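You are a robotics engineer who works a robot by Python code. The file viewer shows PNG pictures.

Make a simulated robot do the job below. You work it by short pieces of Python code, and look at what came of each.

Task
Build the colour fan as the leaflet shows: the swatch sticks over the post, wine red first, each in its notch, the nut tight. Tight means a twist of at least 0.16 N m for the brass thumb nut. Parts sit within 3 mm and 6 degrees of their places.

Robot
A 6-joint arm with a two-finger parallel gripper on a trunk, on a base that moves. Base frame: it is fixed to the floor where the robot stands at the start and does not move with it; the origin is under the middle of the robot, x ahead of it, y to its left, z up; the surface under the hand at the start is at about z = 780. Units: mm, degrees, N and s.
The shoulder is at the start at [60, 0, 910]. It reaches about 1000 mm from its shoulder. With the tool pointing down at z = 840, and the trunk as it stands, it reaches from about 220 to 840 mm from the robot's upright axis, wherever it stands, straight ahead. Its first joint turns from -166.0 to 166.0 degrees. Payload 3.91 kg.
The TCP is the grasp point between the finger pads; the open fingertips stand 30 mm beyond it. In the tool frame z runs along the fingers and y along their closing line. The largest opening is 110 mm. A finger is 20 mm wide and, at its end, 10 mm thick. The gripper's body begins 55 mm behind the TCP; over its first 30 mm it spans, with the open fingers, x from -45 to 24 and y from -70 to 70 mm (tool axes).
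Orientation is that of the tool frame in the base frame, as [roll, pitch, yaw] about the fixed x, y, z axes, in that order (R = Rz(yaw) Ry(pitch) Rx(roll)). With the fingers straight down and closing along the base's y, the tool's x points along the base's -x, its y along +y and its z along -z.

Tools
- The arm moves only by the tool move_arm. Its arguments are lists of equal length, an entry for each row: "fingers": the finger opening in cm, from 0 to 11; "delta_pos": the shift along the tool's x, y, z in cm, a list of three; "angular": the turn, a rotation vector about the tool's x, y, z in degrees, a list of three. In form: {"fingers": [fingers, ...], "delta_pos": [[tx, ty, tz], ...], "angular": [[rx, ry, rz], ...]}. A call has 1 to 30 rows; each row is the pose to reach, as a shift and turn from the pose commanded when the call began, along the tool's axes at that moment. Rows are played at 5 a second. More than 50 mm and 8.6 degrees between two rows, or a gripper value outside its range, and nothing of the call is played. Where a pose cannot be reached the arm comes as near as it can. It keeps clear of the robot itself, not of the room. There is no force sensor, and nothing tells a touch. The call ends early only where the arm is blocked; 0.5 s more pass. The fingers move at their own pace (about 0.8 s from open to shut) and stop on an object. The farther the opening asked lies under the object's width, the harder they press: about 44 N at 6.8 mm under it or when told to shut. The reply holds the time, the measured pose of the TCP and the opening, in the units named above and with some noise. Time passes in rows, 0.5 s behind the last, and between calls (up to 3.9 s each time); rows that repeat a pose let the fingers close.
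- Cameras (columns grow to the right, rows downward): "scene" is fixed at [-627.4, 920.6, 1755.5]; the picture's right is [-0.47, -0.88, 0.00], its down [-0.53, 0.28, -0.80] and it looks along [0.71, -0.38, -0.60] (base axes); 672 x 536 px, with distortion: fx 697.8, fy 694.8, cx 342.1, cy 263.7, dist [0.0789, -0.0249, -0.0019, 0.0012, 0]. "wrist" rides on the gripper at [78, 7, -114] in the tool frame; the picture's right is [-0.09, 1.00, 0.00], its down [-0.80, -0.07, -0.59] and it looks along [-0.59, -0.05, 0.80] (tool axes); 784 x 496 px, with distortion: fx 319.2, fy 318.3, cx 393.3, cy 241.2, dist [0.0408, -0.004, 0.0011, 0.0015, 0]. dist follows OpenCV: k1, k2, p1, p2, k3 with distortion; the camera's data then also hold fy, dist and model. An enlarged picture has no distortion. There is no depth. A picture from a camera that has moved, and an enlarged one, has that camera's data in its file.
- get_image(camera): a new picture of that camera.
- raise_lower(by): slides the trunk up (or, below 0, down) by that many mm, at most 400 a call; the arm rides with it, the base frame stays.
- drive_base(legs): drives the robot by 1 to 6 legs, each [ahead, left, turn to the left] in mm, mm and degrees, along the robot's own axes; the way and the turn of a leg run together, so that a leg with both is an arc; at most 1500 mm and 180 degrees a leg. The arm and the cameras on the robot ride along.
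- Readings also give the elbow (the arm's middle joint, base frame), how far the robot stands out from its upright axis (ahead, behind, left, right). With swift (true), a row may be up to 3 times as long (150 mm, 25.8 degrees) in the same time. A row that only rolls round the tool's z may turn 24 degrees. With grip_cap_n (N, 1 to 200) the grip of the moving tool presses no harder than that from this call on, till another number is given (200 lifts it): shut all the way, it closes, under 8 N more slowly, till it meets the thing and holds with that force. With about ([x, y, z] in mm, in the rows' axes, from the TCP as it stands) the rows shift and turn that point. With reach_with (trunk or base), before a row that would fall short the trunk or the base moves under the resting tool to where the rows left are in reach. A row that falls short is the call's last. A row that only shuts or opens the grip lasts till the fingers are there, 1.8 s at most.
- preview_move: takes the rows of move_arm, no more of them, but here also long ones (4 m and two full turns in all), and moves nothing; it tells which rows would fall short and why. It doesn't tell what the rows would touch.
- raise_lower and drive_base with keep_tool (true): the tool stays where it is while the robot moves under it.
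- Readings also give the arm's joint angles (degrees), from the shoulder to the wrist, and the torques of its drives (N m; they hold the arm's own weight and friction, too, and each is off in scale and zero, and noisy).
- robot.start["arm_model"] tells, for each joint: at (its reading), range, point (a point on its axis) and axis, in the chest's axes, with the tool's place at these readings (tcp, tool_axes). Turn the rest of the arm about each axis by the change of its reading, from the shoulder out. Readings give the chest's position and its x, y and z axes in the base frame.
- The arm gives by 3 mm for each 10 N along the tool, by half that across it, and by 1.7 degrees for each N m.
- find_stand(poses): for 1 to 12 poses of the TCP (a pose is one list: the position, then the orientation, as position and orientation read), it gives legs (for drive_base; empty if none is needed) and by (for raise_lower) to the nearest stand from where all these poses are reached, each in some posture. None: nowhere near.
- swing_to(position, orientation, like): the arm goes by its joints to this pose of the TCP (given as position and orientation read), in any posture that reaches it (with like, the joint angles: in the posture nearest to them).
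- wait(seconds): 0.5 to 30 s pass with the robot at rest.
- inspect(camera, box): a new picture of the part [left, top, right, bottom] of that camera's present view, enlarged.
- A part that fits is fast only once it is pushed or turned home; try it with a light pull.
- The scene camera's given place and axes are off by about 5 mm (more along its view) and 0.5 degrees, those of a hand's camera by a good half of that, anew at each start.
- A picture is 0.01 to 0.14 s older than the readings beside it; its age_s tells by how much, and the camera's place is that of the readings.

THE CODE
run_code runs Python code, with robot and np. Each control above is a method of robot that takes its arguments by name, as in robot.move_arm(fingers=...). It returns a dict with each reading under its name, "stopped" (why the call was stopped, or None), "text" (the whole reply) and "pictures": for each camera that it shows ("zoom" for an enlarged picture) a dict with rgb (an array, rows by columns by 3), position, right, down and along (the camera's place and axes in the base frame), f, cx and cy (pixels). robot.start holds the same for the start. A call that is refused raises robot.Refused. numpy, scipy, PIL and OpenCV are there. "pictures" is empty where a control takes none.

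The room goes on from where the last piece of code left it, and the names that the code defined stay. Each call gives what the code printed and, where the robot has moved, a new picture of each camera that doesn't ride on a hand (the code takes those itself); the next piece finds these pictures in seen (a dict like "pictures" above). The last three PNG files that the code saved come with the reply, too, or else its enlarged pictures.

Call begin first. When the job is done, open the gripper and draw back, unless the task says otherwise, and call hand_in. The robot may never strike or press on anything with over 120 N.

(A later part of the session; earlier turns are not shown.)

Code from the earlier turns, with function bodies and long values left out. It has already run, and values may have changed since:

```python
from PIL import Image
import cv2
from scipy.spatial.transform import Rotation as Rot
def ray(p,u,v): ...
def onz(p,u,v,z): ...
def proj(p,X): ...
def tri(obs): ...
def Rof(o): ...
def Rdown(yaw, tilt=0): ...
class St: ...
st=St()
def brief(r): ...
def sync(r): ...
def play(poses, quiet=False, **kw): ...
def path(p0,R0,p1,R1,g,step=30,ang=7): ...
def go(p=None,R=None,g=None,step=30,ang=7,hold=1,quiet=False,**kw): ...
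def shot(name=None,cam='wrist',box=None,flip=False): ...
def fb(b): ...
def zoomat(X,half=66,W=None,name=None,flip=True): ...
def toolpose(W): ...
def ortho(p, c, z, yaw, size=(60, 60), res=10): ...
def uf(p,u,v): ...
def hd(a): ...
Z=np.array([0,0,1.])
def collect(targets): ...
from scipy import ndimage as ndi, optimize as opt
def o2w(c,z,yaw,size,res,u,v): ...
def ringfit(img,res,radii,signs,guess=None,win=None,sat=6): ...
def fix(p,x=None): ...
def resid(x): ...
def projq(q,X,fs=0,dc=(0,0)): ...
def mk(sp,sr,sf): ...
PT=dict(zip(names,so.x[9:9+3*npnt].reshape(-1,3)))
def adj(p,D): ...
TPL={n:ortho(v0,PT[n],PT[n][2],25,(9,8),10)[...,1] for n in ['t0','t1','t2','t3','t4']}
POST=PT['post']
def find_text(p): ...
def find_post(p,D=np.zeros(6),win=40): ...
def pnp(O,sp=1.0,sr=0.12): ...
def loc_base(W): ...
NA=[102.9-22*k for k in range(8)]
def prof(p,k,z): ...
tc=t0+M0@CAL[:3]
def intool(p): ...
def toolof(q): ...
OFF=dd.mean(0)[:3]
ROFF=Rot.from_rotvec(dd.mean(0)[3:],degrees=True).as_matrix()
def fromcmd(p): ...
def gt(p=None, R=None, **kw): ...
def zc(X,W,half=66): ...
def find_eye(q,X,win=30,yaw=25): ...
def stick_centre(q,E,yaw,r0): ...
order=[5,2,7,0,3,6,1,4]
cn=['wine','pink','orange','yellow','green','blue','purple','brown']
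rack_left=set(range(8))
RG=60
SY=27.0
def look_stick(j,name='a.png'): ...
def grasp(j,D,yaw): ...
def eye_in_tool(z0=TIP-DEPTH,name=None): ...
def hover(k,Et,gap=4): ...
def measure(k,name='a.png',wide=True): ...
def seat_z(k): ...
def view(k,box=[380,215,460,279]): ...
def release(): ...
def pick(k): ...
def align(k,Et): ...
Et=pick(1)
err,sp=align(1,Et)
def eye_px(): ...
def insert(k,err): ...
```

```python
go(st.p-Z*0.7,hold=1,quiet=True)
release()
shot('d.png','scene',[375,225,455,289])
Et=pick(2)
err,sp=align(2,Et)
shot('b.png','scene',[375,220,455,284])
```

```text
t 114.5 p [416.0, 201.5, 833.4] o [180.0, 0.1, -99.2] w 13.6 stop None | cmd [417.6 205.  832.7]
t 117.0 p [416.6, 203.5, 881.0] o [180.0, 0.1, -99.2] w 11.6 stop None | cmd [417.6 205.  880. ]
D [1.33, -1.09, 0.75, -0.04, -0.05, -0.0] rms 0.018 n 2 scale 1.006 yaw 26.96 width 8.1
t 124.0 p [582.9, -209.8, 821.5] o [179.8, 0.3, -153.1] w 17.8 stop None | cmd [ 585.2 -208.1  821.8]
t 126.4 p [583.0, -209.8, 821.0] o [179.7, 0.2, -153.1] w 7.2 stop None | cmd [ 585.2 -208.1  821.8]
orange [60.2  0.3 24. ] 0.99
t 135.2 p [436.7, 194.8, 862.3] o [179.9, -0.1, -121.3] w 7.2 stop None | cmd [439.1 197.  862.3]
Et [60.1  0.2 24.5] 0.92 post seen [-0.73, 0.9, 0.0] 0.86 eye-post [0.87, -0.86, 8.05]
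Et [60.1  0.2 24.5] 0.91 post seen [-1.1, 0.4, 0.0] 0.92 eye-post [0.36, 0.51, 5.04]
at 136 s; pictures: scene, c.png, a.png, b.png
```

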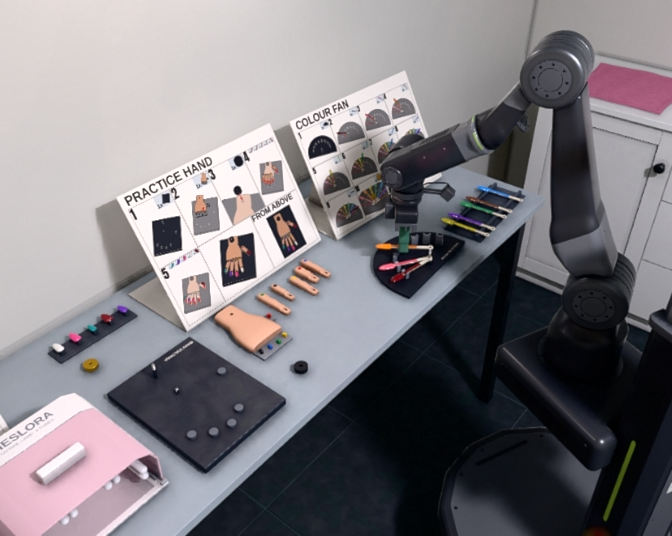

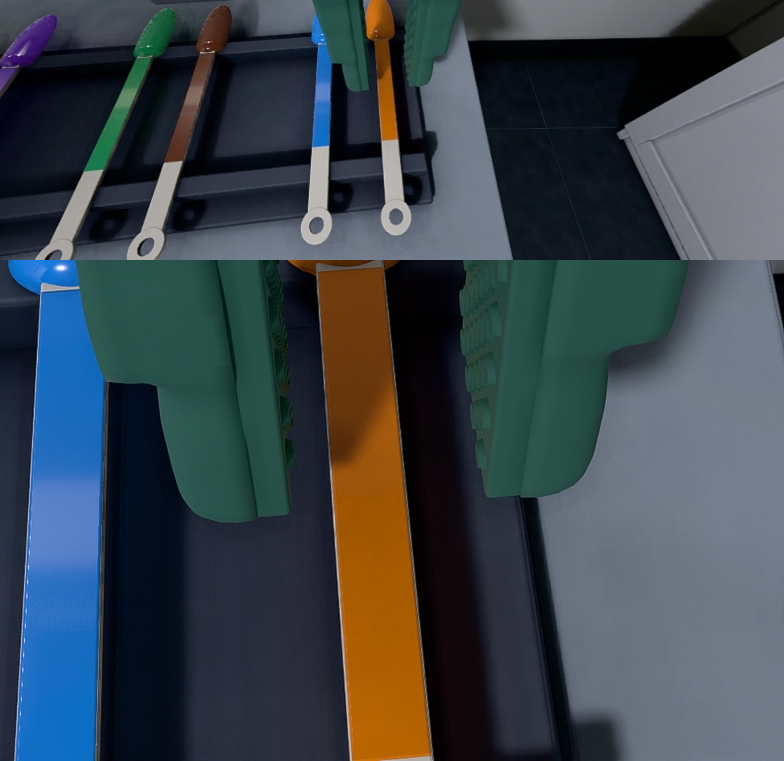

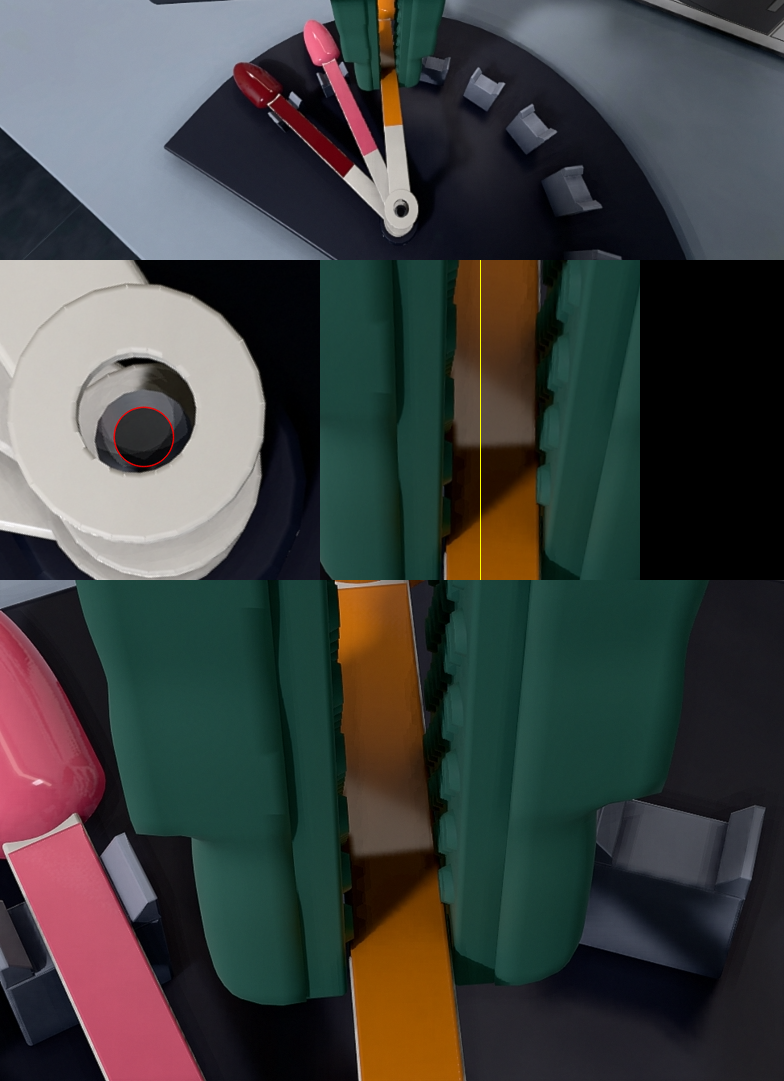

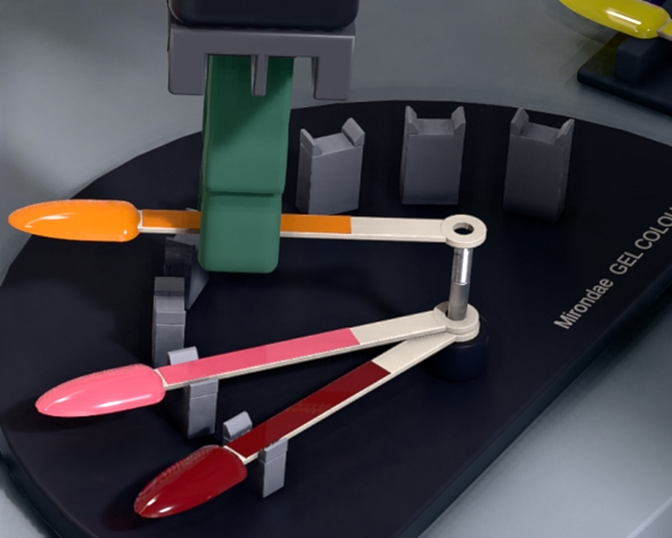

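```python
def refine(k,err,tol=0.35):
    for i in range(4):
        if np.linalg.norm(err[:2])<tol: return err
        go(st.p-np.r_[err[:2],0]*0.8,hold=2,quiet=True)
        err,sp,_,Pw=measure(k,None);assert sp>0.6
    assert np.linalg.norm(err[:2])<0.6
    return err
err=refine(2,err)
insert(2,err)
view(2,[375,220,455,284])
shot('c.png','scene',[385,255,425,287])
```

```text
Et [60.1  0.2 24.4] 0.91 post seen [-0.66, 0.41, 0.0] 0.73 eye-post [-0.36, 0.09, 5.05]
Et [60.1  0.2 24.5] 0.91 post seen [-1.23, -0.1, 0.0] 0.94 eye-post [0.5, 0.53, 5.03]
Et [60.1  0.2 24.5] 0.91 post seen [-0.77, -0.08, 0.0] 0.73 eye-post [-0.36, 0.09, 5.04]
Et [60.   0.2 24.6] 0.93 post seen [-1.36, 0.19, 0.0] 0.97 eye-post [0.56, -0.26, 4.92]
Traceback (most recent call last):
  File "code28", line 8, in <module>
    err=refine(2,err)
  File "code28", line 6, in refine
    assert np.linalg.norm(err[:2])<0.6
           ^^^^^^^^^^^^^^^^^^^^^^^^^^^
AssertionError
at 139 s; pictures: scene, 364_zoom.png, 366_zoom.png, 367_zoom.png
```

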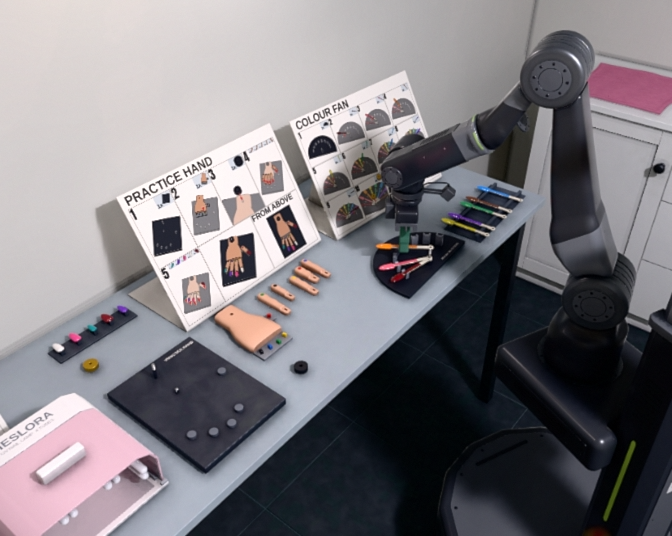

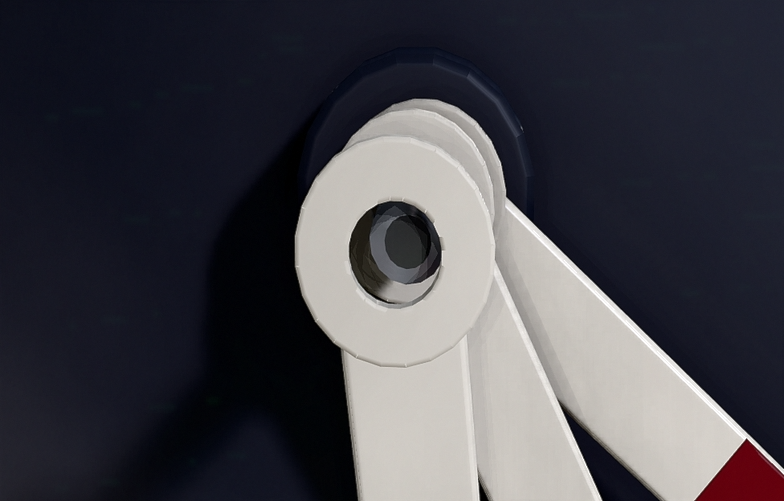

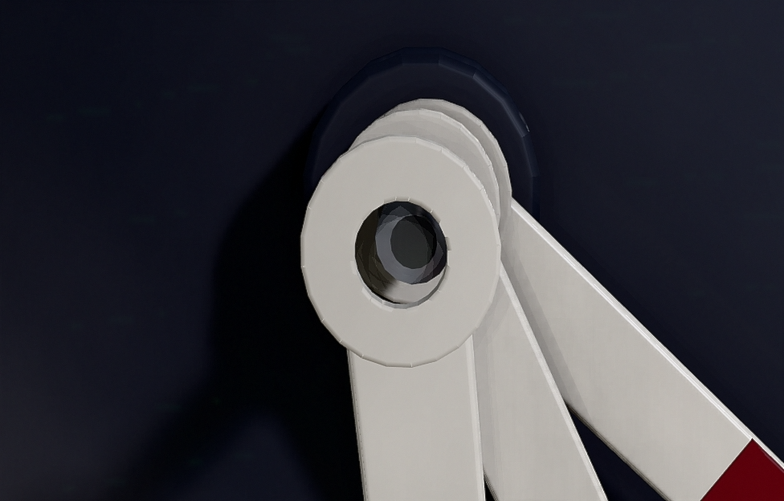

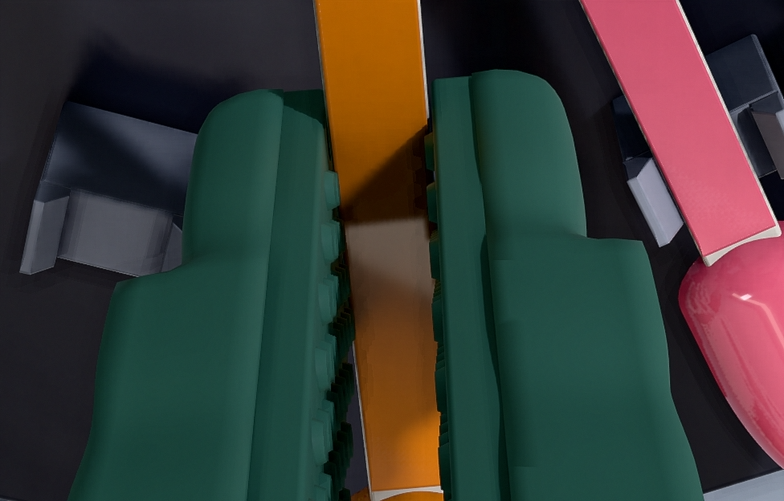

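```python
insert(2,np.array([0.56,-0.1,0]))
view(2,[375,220,455,284])
shot('c.png','scene',[385,255,425,287])
```

```text
eye shift [-0.02, 0.05] 0.86
t 144.0 p [436.2, 195.0, 834.7] o [179.9, 0.1, -121.4] w 7.2 stop None | cmd [437.7 197.  835.5]
eye shift [0.08, 0.08] 0.65
at 144 s; pictures: scene, a.png, b.png, c.png
```

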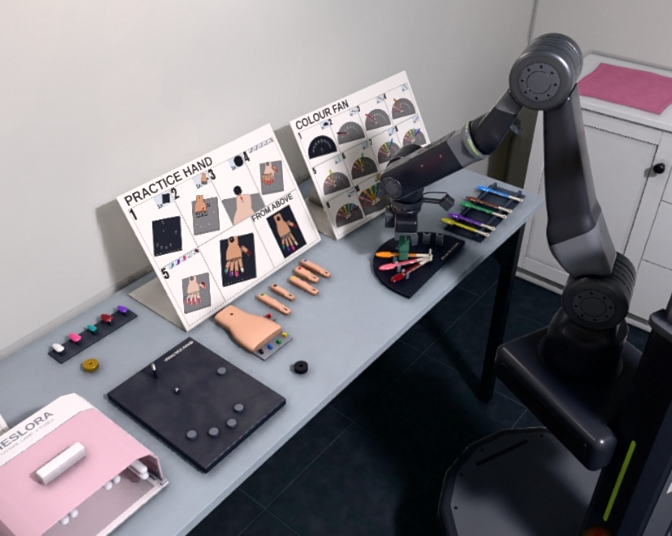

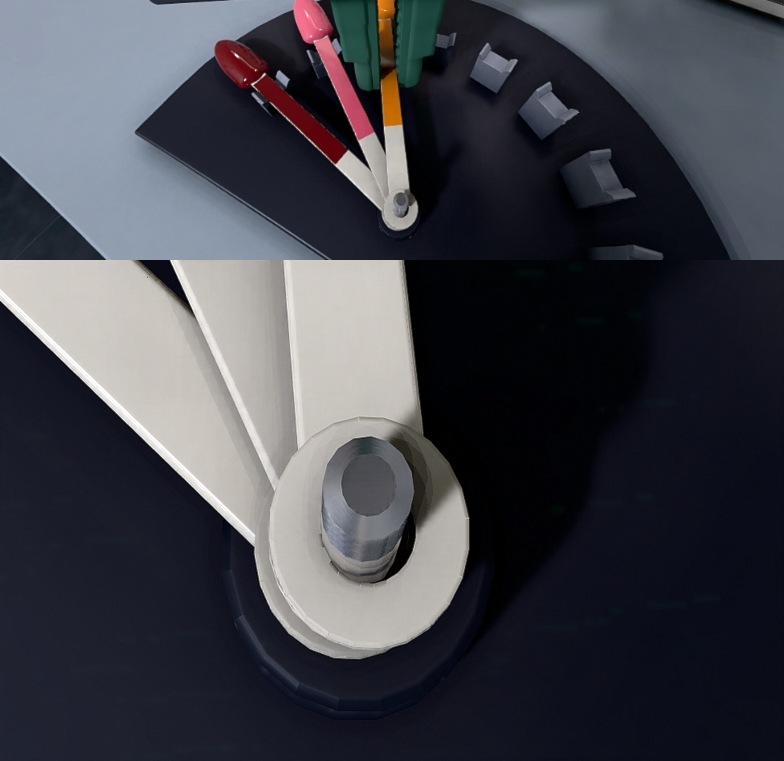

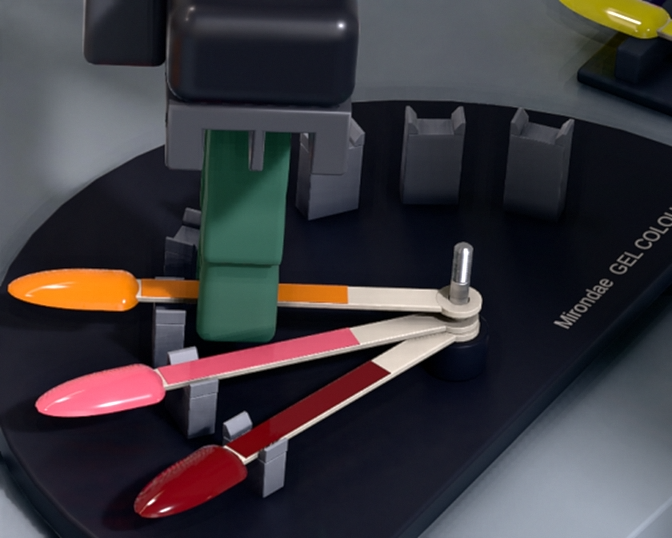

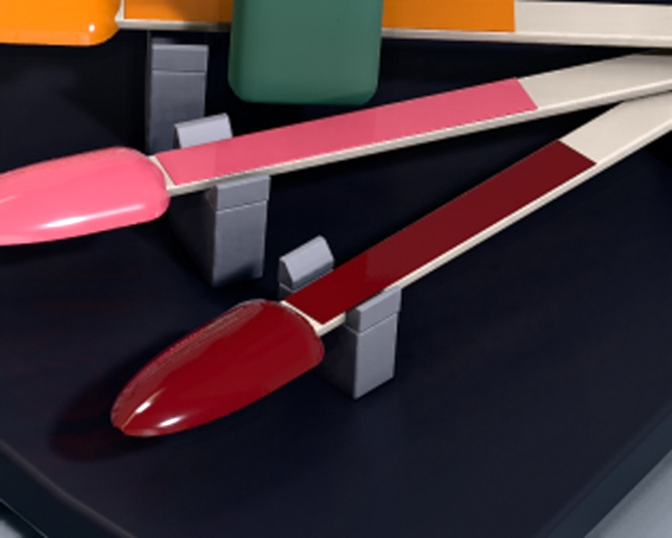

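```python
go(st.p-Z*1.2,hold=1,quiet=True)
release()
go(g=6,hold=3)
def check(ks,name='a.png'):
    W=fromcmd(shot());q=zc(POST,W);o,sp,im2=find_post(q,win=34);D,_=pnp([o],0.7,0.05)
    ims=[]
    for k in ks:
        zf=801.3+2.03*k;N=POST+hd(NA[k])*78;N[2]=zf
        qn=zc(N,W,66)
        if qn is None: continue
        im3=ortho(adj(qn,D),N,zf+2,NA[k],(26,40),10).copy();ims.append(im3)
    Image.fromarray(np.hstack(ims)).save(name)
check([0,1,2,3])
shot('b.png','scene',[375,235,445,291])
```

```text
t 145.8 p [436.1, 194.1, 834.1] o [179.7, 0.0, -121.4] w 12.1 stop None | cmd [437.7 197.  834.3]
t 148.0 p [434.6, 194.1, 879.1] o [179.8, 0.0, -121.4] w 12.1 stop None | cmd [437.7 197.  880. ]
t 149.3 p [435.1, 193.9, 879.4] o [179.8, -0.1, -121.3] w 59.8 stop None | cmd [437.7 197.  880. ]
at 149 s; pictures: scene, a.png, b.png
```

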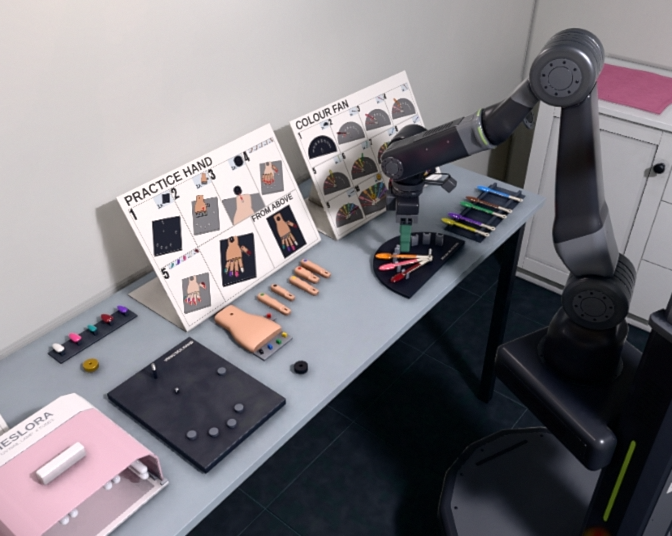

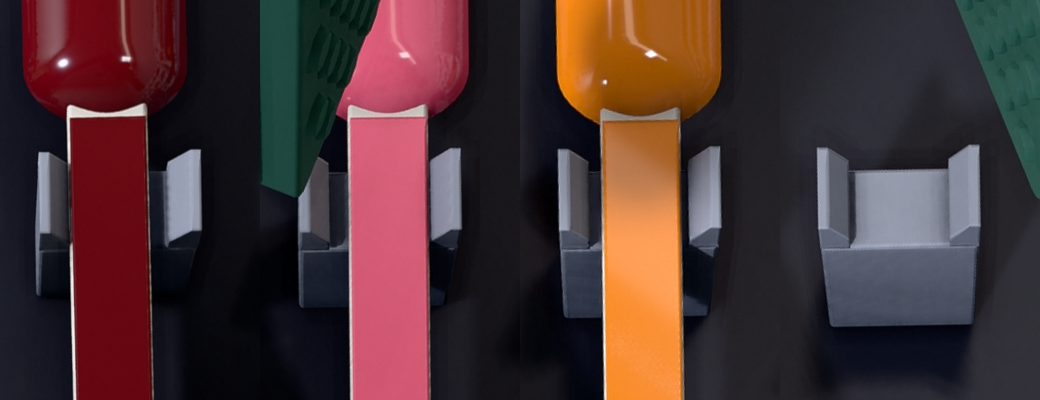

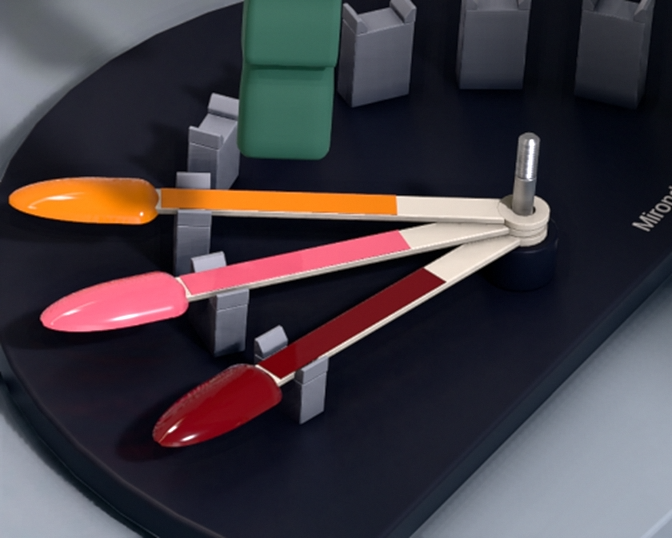

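```python
def base_check():
    gt([430,150,895],Rdown(25),g=11,hold=3,quiet=True)
    W=fromcmd(shot());O=[]
    for n in ('t1','t3'): O+=find_text(zc(PT[n],W))
    o,sp,_=find_post(zc(POST,W),win=34);O.append(o)
    D1,r1=pnp(O,0.7,0.1)
    O2=[]
    for k in sorted(rack_left)[:3]:
        q=zc(PT[f'e{k}'],W)
        if q is None: continue
        Y,s_,sc,im=find_eye(q,PT[f'e{k}']);O2.append((PT[f'e{k}'],q,*proj(q,Y)[0]))
    D2,r2=pnp(O+O2,0.7,0.1)
    print('base',np.round(D1,2).tolist(),round(r1,3),len(O),'with rack',np.round(D2,2).tolist(),round(r2,3),len(O2))
    return W,D2
base_check()
Et=pick(3)
err,sp=align(3,Et)
shot('b.png','scene',[370,215,455,283])
```

```text
base [1.16, -0.61, 0.52, 0.04, 0.01, -0.74] 0.029 9 with rack [1.5, -1.74, 1.13, 0.3, 0.15, -0.58] 0.081 2
D [-0.02, 0.06, -2.02, 0.01, 0.01, 0.15] rms 0.082 n 2 scale 1.008 yaw 26.73 width 7.95
Traceback (most recent call last):
  File "code31", line 16, in <module>
    Et=pick(3)
  File "code25", line 6, in pick
    assert np.abs(D[:3]).max()<2 and abs(yaw-27)<1.5
           ^^^^^^^^^^^^^^^^^^^^^^^^^^^^^^^^^^^^^^^^^
AssertionError
at 156 s; pictures: scene, c.png
```

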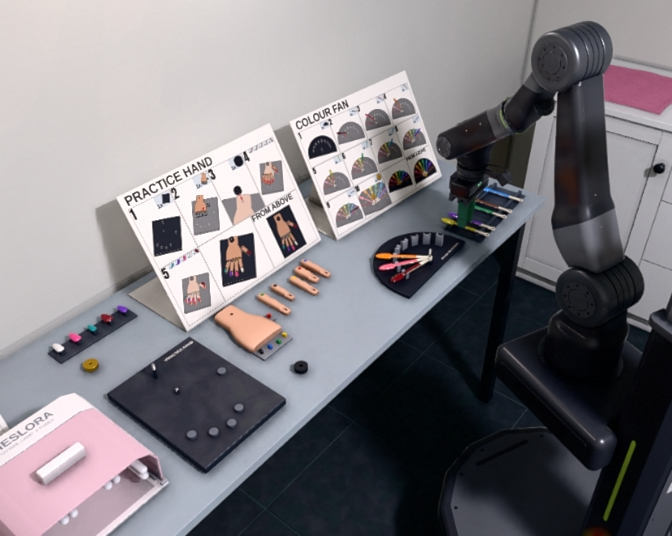

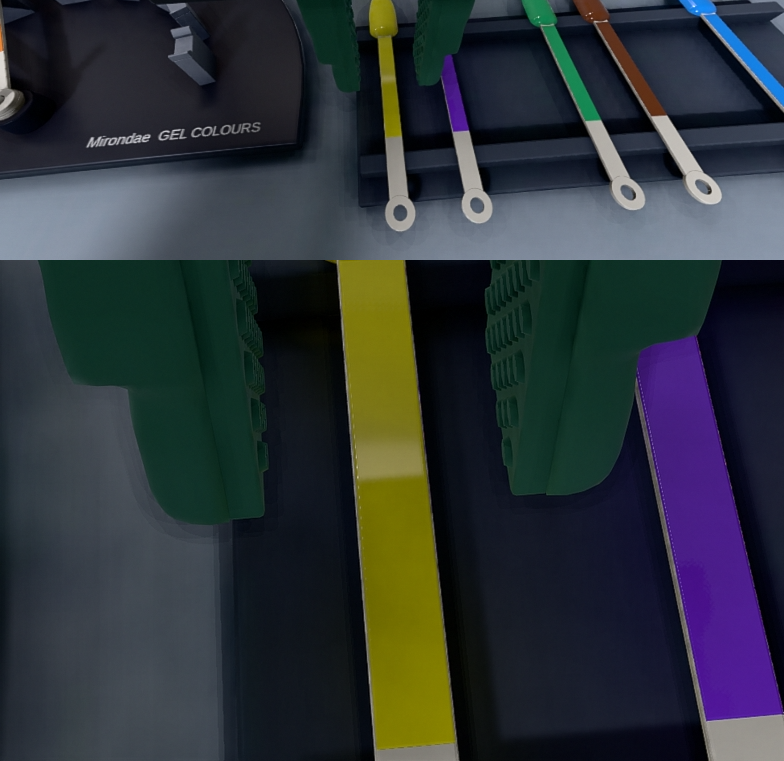

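```python
print(st.last['text'])
r=robot.wait(seconds=1);print(r['text'])
D,yaw=look_stick(0,'c.png')
W=fromcmd(shot());O=[]
for n in ('t1','t3'): O+=find_text(zc(PT[n],W))
O2=[]
for k in sorted(rack_left):
    q=zc(PT[f'e{k}'],W)
    if q is None: continue
    Y,s_,sc,im=find_eye(q,PT[f'e{k}']);O2.append((PT[f'e{k}'],q,*proj(q,Y)[0]));print(k,np.round(Y-PT[f'e{k}'],2).tolist(),round(s_,3),round(sc,2))
D2,r2=pnp(O2,0.7,0.1);print(np.round(D2,2).tolist(),r2)
for X,p,u,v in O: print(np.round(onz(adj(p,D2),u,v,X[2])-X,2).tolist(),np.round(onz(p,u,v,X[2])-X,2).tolist())
```

```text
clock: 155.5
position: [483.7, -9.0, 837.7]
orientation: [180.0, -0.1, -153.0]
gripper_width: 26.8
joint angles: [-7.6, 29.6, 0.0, 99.4, -0.1, 51.0, -19.4]
joint torques: [-1.14, -17.01, 1.06, -5.89, -0.83, 0.21, 0.0]
elbow: [228.9, 20.5, 1307.6]
joints allow a turn about the tool's z of: [190.0, -150.0]
trunk travel left (down, up): [-325.0, 215.0]
robot x, y, heading: [-0.2, -3.3, -0.2]
stands out: [530.0, 280.0, 280.0, 280.0]
chest position: [1.3, 0.5, 910.2]
chest axes: [[1.0, 0.0, -0.0009], [0.0, 1.0, -0.0001], [0.0009, 0.0001, 1.0]]
clock: 156.7
position: [483.8, -9.4, 837.7]
orientation: [179.7, 0.2, -153.0]
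gripper_width: 17.5
joint angles: [-7.4, 29.6, 0.0, 99.4, 0.5, 50.9, -19.9]
joint torques: [-0.61, -16.52, 0.31, -5.82, -0.87, 0.1, -0.05]
elbow: [223.6, 25.6, 1310.0]
trunk travel left (down, up): [-325.0, 215.0]
robot x, y, heading: [-0.2, -3.3, -0.2]
stands out: [530.0, 280.0, 280.0, 280.0]
chest position: [1.3, 0.5, 910.2]
chest axes: [[1.0, 0.0, -0.0009], [0.0, 1.0, -0.0001], [0.0009, 0.0001, 1.0]]
D [-0.06, -0.08, -1.18, 0.01, 0.01, 0.01] rms 0.026 n 2 scale 1.009 yaw 26.92 width 8.0
0 [0.2, 0.1, 0.0] 1.009 0.98
1 [0.34, -0.19, 0.0] 1.014 0.93
3 [0.74, -0.89, 0.0] 1.018 0.95
4 [0.92, -1.36, 0.0] 1.021 0.95
[0.17, -0.44, -1.56, 0.13, 0.08, 0.02] 0.021603252443963883
[-1.63, -0.87, 0.0] [-1.61, 0.33, 0.0]
[-1.48, -0.63, 0.0] [-1.41, 0.48, 0.0]
[-1.33, -0.44, 0.0] [-1.2, 0.58, 0.0]
[-1.32, -0.45, 0.0] [-1.19, 0.57, 0.0]
[-1.16, -0.25, 0.0] [-0.98, 0.68, 0.0]
[-0.97, -0.01, 0.0] [-0.72, 0.81, 0.0]
at 157 s; pictures: scene, c.png
```

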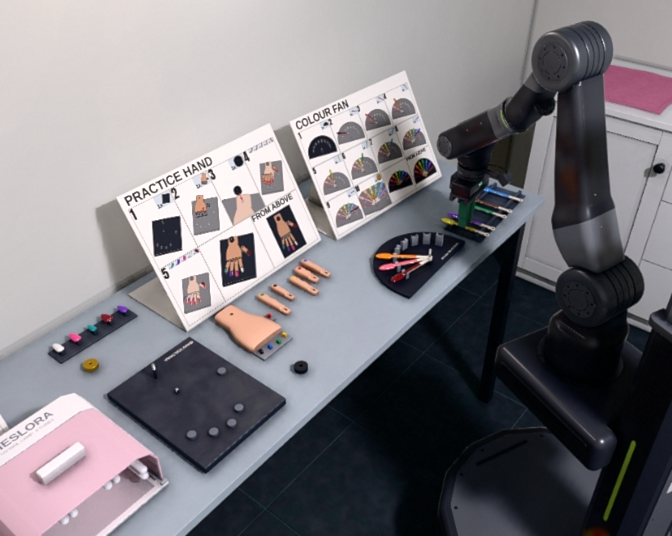

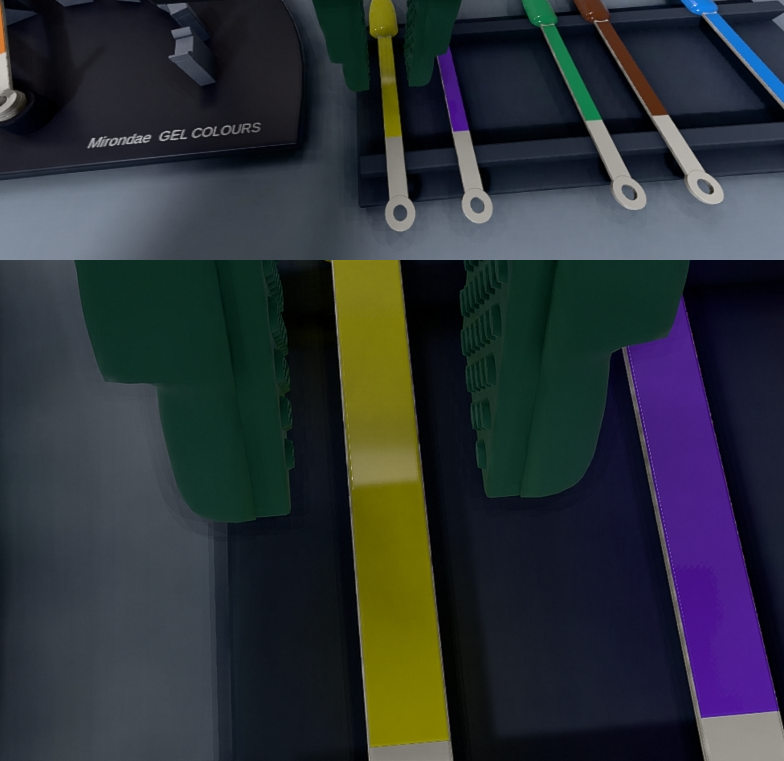

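```python
B0={n:PT[n].copy() for n in ['t0','t1','t2','t3','t4','post']};BX=np.zeros(3)
def bt(X,b):
    return B0['post']+Rot.from_euler('z',b[2],degrees=True).apply(X-B0['post'])+np.array([b[0],b[1],0])
def set_base(b):
    global POST,NA,BX
    BX=np.array(b)
    for n in B0: PT[n]=bt(B0[n],b)
    POST=PT['post'];NA=[102.9+b[2]-22*k for k in range(8)]
def find_text(p):
    q=fix(p);out=[];ya=25+BX[2]
    c=PT['t2'];im=ortho(q,c,c[2],ya,(100,30),10)[...,1]
    for n,tp in TPL.items():
        m=cv2.matchTemplate(im,tp,cv2.TM_CCOEFF_NORMED); _,mx,_,loc=cv2.minMaxLoc(m)
        if mx>0.92 and 0<loc[0]<m.shape[1]-1 and 0<loc[1]<m.shape[0]-1:
            a,b=loc
            da=0.5*(m[b,a-1]-m[b,a+1])/(m[b,a-1]-2*mx+m[b,a+1]);db=0.5*(m[b-1,a]-m[b+1,a])/(m[b-1,a]-2*mx+m[b+1,a])
            X=o2w(c,c[2],ya,(100,30),10,a+da+45,b+db+40);out.append((PT[n],p,*proj(q,X)[0]))
    return out
def relocate(use_post=True):
    W=fromcmd(shot());O=[]
    for n in ('t1','t3'):
        q=zc(PT[n],W)
        if q is not None: O+=find_text(q)
    D,rms=pnp(O,3,0.5)
    if use_post:
        o,sp,im=find_post(zc(POST,W),D,win=20)
        if sp>0.85: O.append(o)
    def f(x):
        R_=[]
        for X,p,u,v in O:
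            X2=POST+Rot.from_euler('z',x[8],degrees=True).apply(X-POST)+[x[6],x[7],0]
            uv,d=projq(adj(p,x[:6]),X2);R_.append((uv-[u,v])*d/p['f']/0.04)
        return np.r_[np.ravel(R_),x[:2]/0.05,x[2]/1.0,x[3:6]/0.03]
    o=opt.least_squares(f,np.zeros(9))
    set_base(BX+o.x[6:]);print('plate',np.round(BX,2).tolist(),'n',len(O),'dz',round(o.x[2],2),'rms',round(0.04*np.sqrt(np.mean(o.fun[:-6]**2)),3))
set_base([-1.8,-0.3,0.85])
r=grasp(0,D,yaw)
go(st.p+Z*15,step=4,hold=2,quiet=True)
Et,s_,sc,im,m=eye_in_tool();print(Et,sc);rack_left.discard(0)
def via_base():
    go(np.r_[st.p[:2],885],step=12,quiet=True,hold=0)
    gt(np.r_[(POST+hd(25)*30)[:2],885],Rdown(25),step=25,hold=3,quiet=True)
    relocate()
via_base()
err,sp=align(3,Et)
shot('b.png','scene',[370,215,455,283])
```

```text
t 158.3 p [482.7, -10.6, 824.3] o [179.7, 0.2, -153.0] w 17.5 stop None | cmd [484.6  -8.6 824.3]
t 160.7 p [482.9, -10.6, 824.4] o [180.0, 0.1, -153.0] w 6.7 stop None | cmd [484.6  -8.6 824.3]
[59.8  0.2 26.2] 0.9527995431168983
plate [-1.72, -0.02, 0.63] n 8 dz -0.02 rms 0.011
t 168.6 p [451.6, 180.2, 861.7] o [179.9, 0.0, -142.5] w 6.7 stop None | cmd [453.5 181.9 862.3]
Et [59.8  0.2 25.6] 0.86 post seen [0.15, 0.29, 0.0] 1.0 eye-post [-0.18, -0.29, 6.87]
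Et [59.8  0.2 25.9] 0.89 post seen [-0.38, 0.26, 0.0] 0.96 eye-post [0.57, 0.06, 3.65]
at 170 s; pictures: scene, a.png, b.png
```

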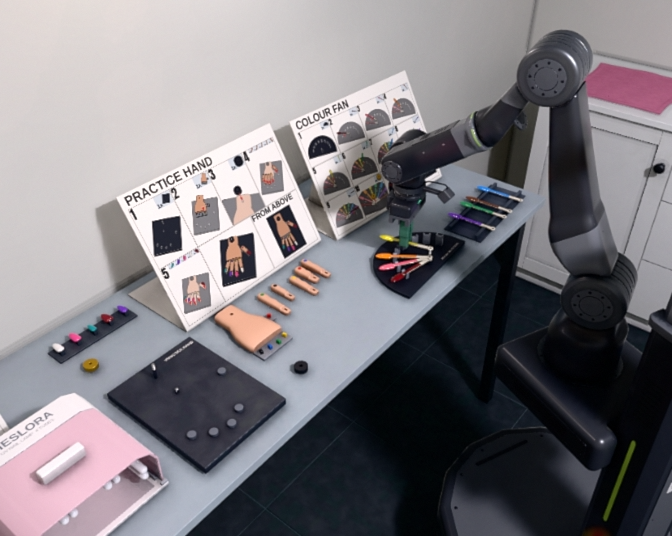

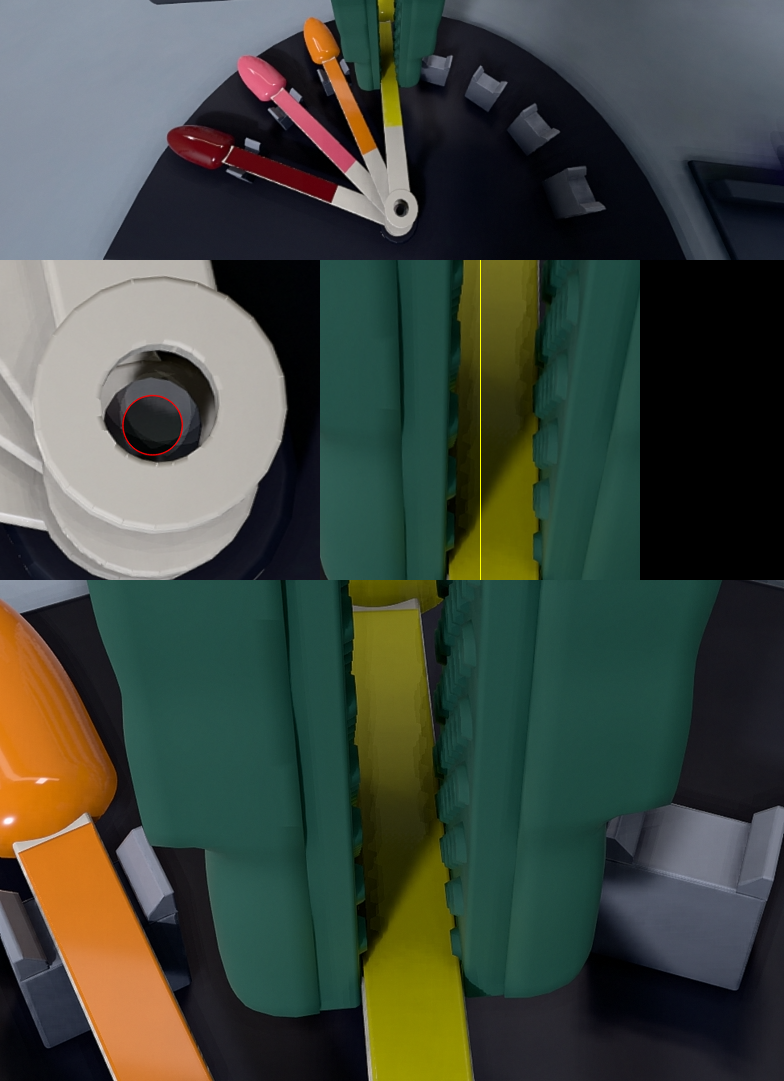

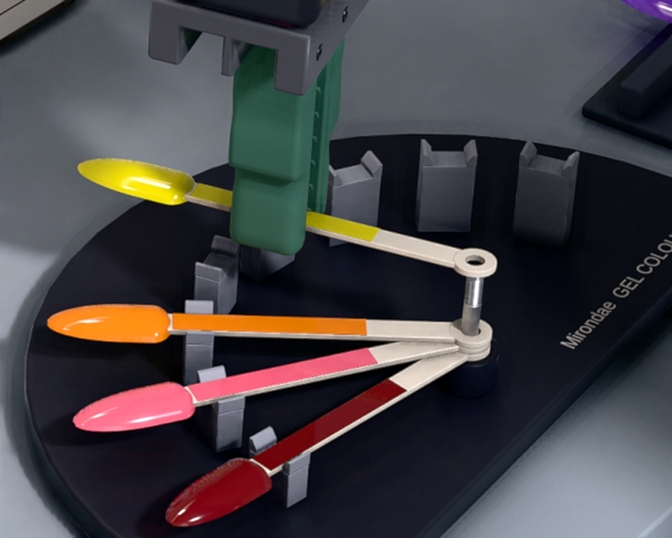

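```python
insert(3,err)
view(3,[370,215,455,283])
```

```text
eye shift [0.05, -0.04] 0.63
t 174.4 p [452.7, 180.2, 837.1] o [179.9, 0.0, -142.5] w 6.7 stop None | cmd [453.3 182.2 837.5]
eye shift [0.04, -0.03] 0.64
at 174 s; pictures: scene, a.png, b.png
```

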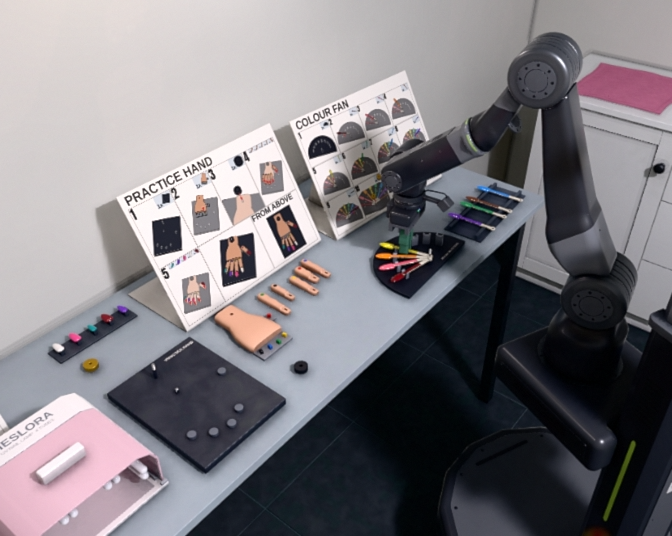

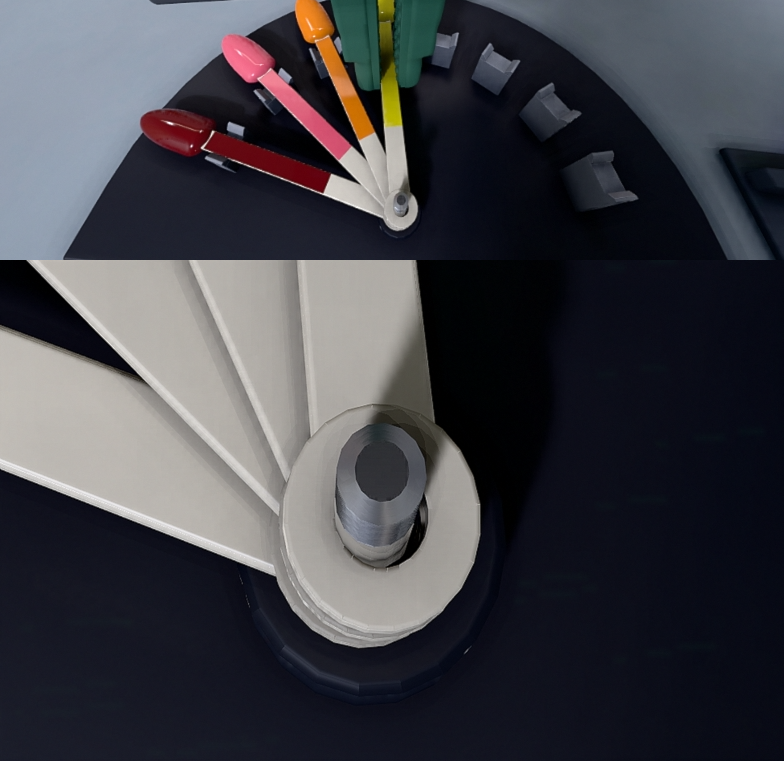

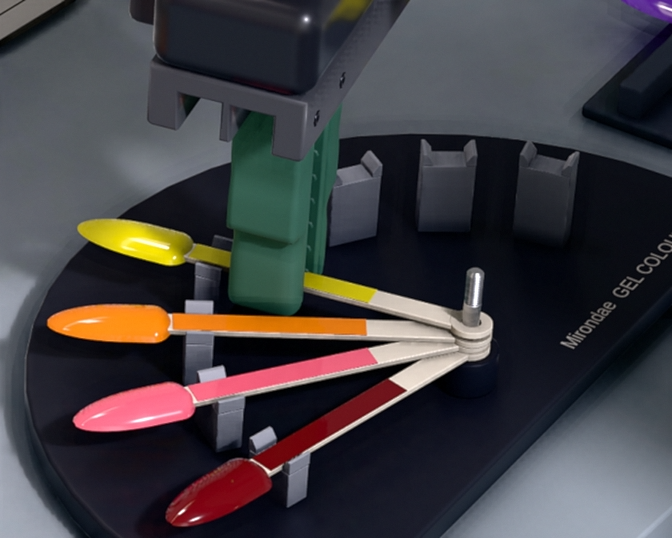

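```python
release()
def next_stick(k):
    Et=pick(k)
    via_base()
    err,sp=align(k,Et)
    if np.linalg.norm(err[:2])>0.8 or sp<0.85:
        print('look first');return False
    insert(k,err)
    view(k,[370,215,465,291]);return True
next_stick(4)
```

```text
t 175.8 p [452.0, 180.5, 836.7] o [179.9, 0.0, -142.5] w 11.8 stop None | cmd [453.3 182.2 837.5]
t 177.9 p [451.2, 179.4, 879.7] o [179.9, 0.0, -142.5] w 11.8 stop None | cmd [453.3 182.2 880. ]
D [0.36, -0.39, -0.13, -0.02, -0.02, 0.06] rms 0.009 n 3 scale 1.005 yaw 26.92 width 8.0
t 183.8 p [526.5, -95.3, 823.0] o [180.0, 0.2, -153.0] w 17.7 stop None | cmd [527.7 -94.  823.2]
t 186.2 p [525.4, -95.1, 822.9] o [179.9, 0.1, -153.0] w 6.8 stop None | cmd [527.7 -94.  823.2]
green [59.9  0.2 25.6] 0.98
plate [-1.09, -1.2, 0.76] n 8 dz -0.18 rms 0.012
t 194.7 p [462.2, 159.0, 862.1] o [-179.8, 0.2, -164.3] w 6.8 stop None | cmd [464.3 160.4 862.3]
Et [59.9  0.1 25.1] 0.95 post seen [-0.04, 1.18, 0.0] 0.74 eye-post [0.01, -1.24, 7.44]
Et [59.9  0.1 25.1] 0.96 post seen [0.09, 0.93, 0.0] 0.68 eye-post [-0.12, 0.25, 4.45]
look first
at 196 s; pictures: scene, c.png, a.png
```

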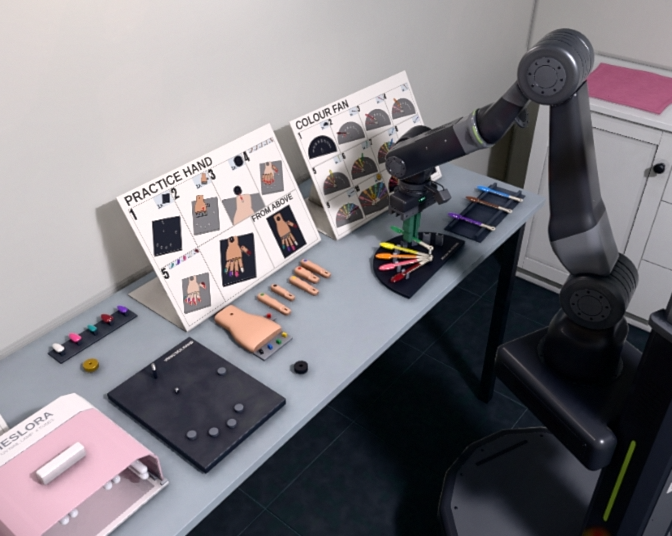

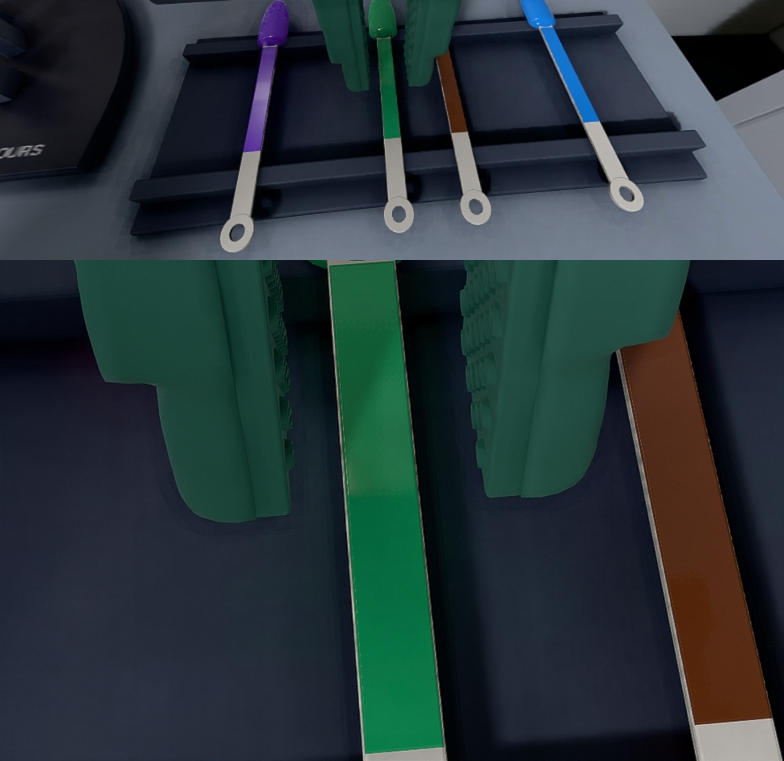

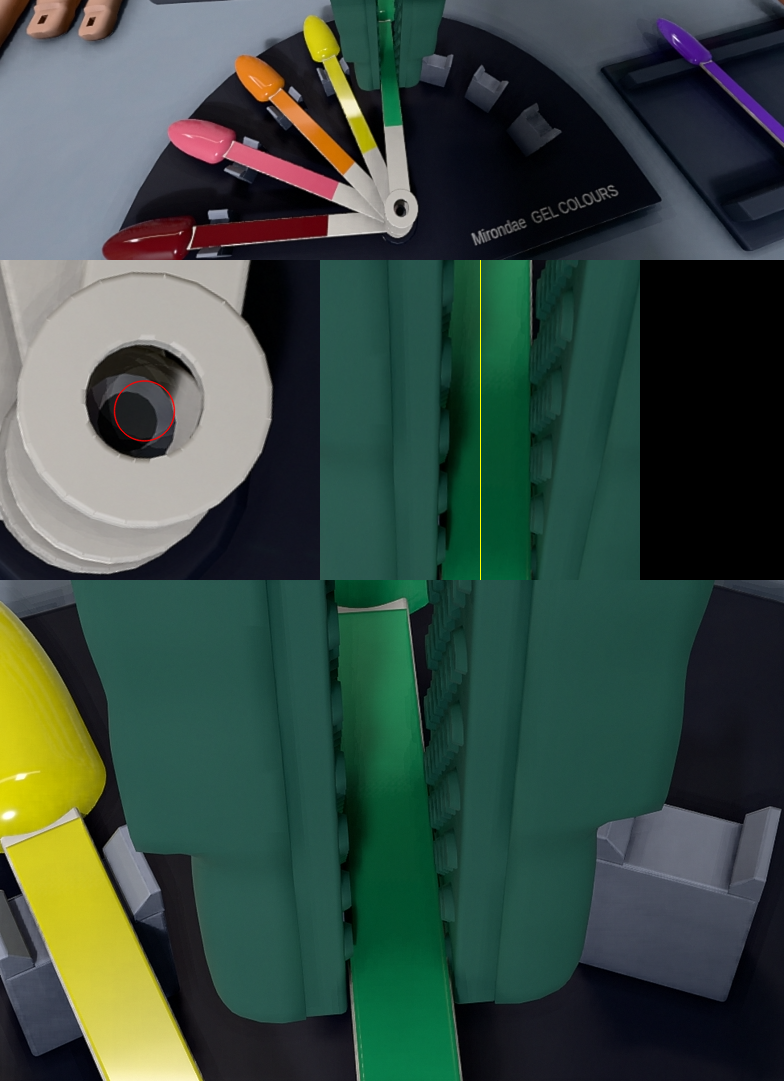

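```python
_fp=find_post
def measure(k,name='a.png'):
    Et,s_,sc,im,m=eye_in_tool()
    W=fromcmd(shot());q=zc(POST,W)
    R=ROFF@st.R;Ew=st.p+OFF+R@Et
    o,sp,im2=find_post(q,win=42)
    Pw=onz(q,o[2],o[3],POST[2])
    err=Ew-Pw
    print('Et',Et,round(sc,2),'post seen',np.round(Pw-POST,2).tolist(),round(sp,2),'eye-post',np.round(err,2).tolist())
    MI.append(im2)
    if name: Image.fromarray(np.hstack(MI[-4:])).save('m.png')
    return err,sp,Et,Pw
MI=[]
err,sp,_,_=measure(4)
assert sp>0.8
go(st.p-np.r_[err[:2],0]*0.8,hold=2,quiet=True)
err,sp,_,_=measure(4)
```

```text
Et [59.9  0.1 25.1] 0.96 post seen [-0.79, 1.48, 0.0] 0.98 eye-post [0.76, -0.3, 4.42]
Et [59.9  0.1 25.1] 0.97 post seen [-1.45, 1.69, 0.0] 0.99 eye-post [0.82, -0.27, 4.39]
at 197 s; pictures: scene, m.png
```

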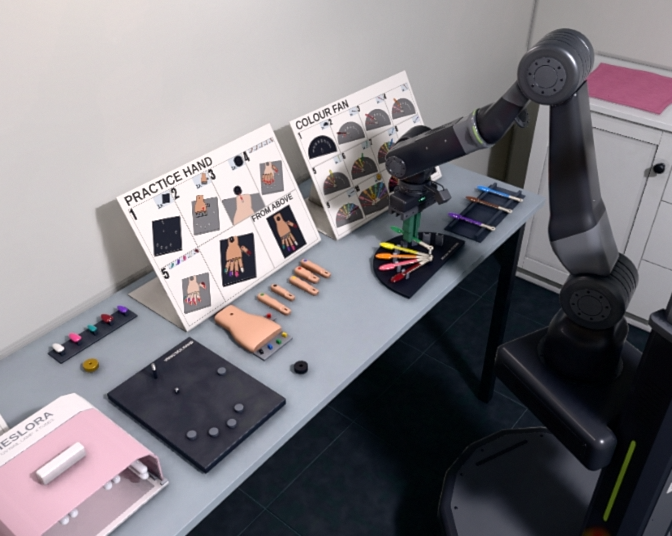

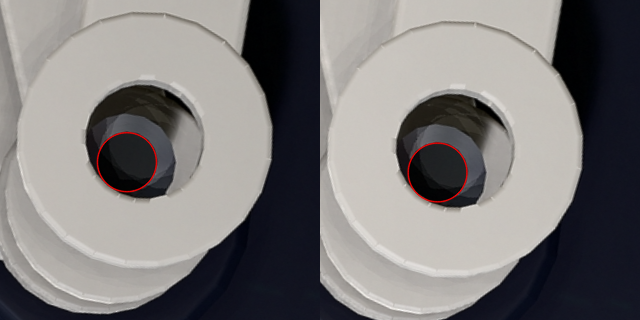

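```python
go(st.p-np.r_[err[:2],0]*0.7,hold=2,quiet=True)
err,sp,_,_=measure(4)
if np.linalg.norm(err[:2])<0.7 and sp>0.85:
    insert(4,err*0.5);view(4,[370,215,465,291])
```

```text
Et [59.9  0.1 25.1] 0.97 post seen [-0.85, 1.71, 0.0] 0.96 eye-post [-0.35, -0.1, 4.4]
eye shift [0.01, 0.01] 0.72
t 201.3 p [460.9, 160.0, 839.5] o [-179.8, 0.2, -164.3] w 6.8 stop None | cmd [463.3 162.1 839.5]
eye shift [-0.0, -0.01] 0.73
at 201 s; pictures: scene, m.png, a.png, b.png
```

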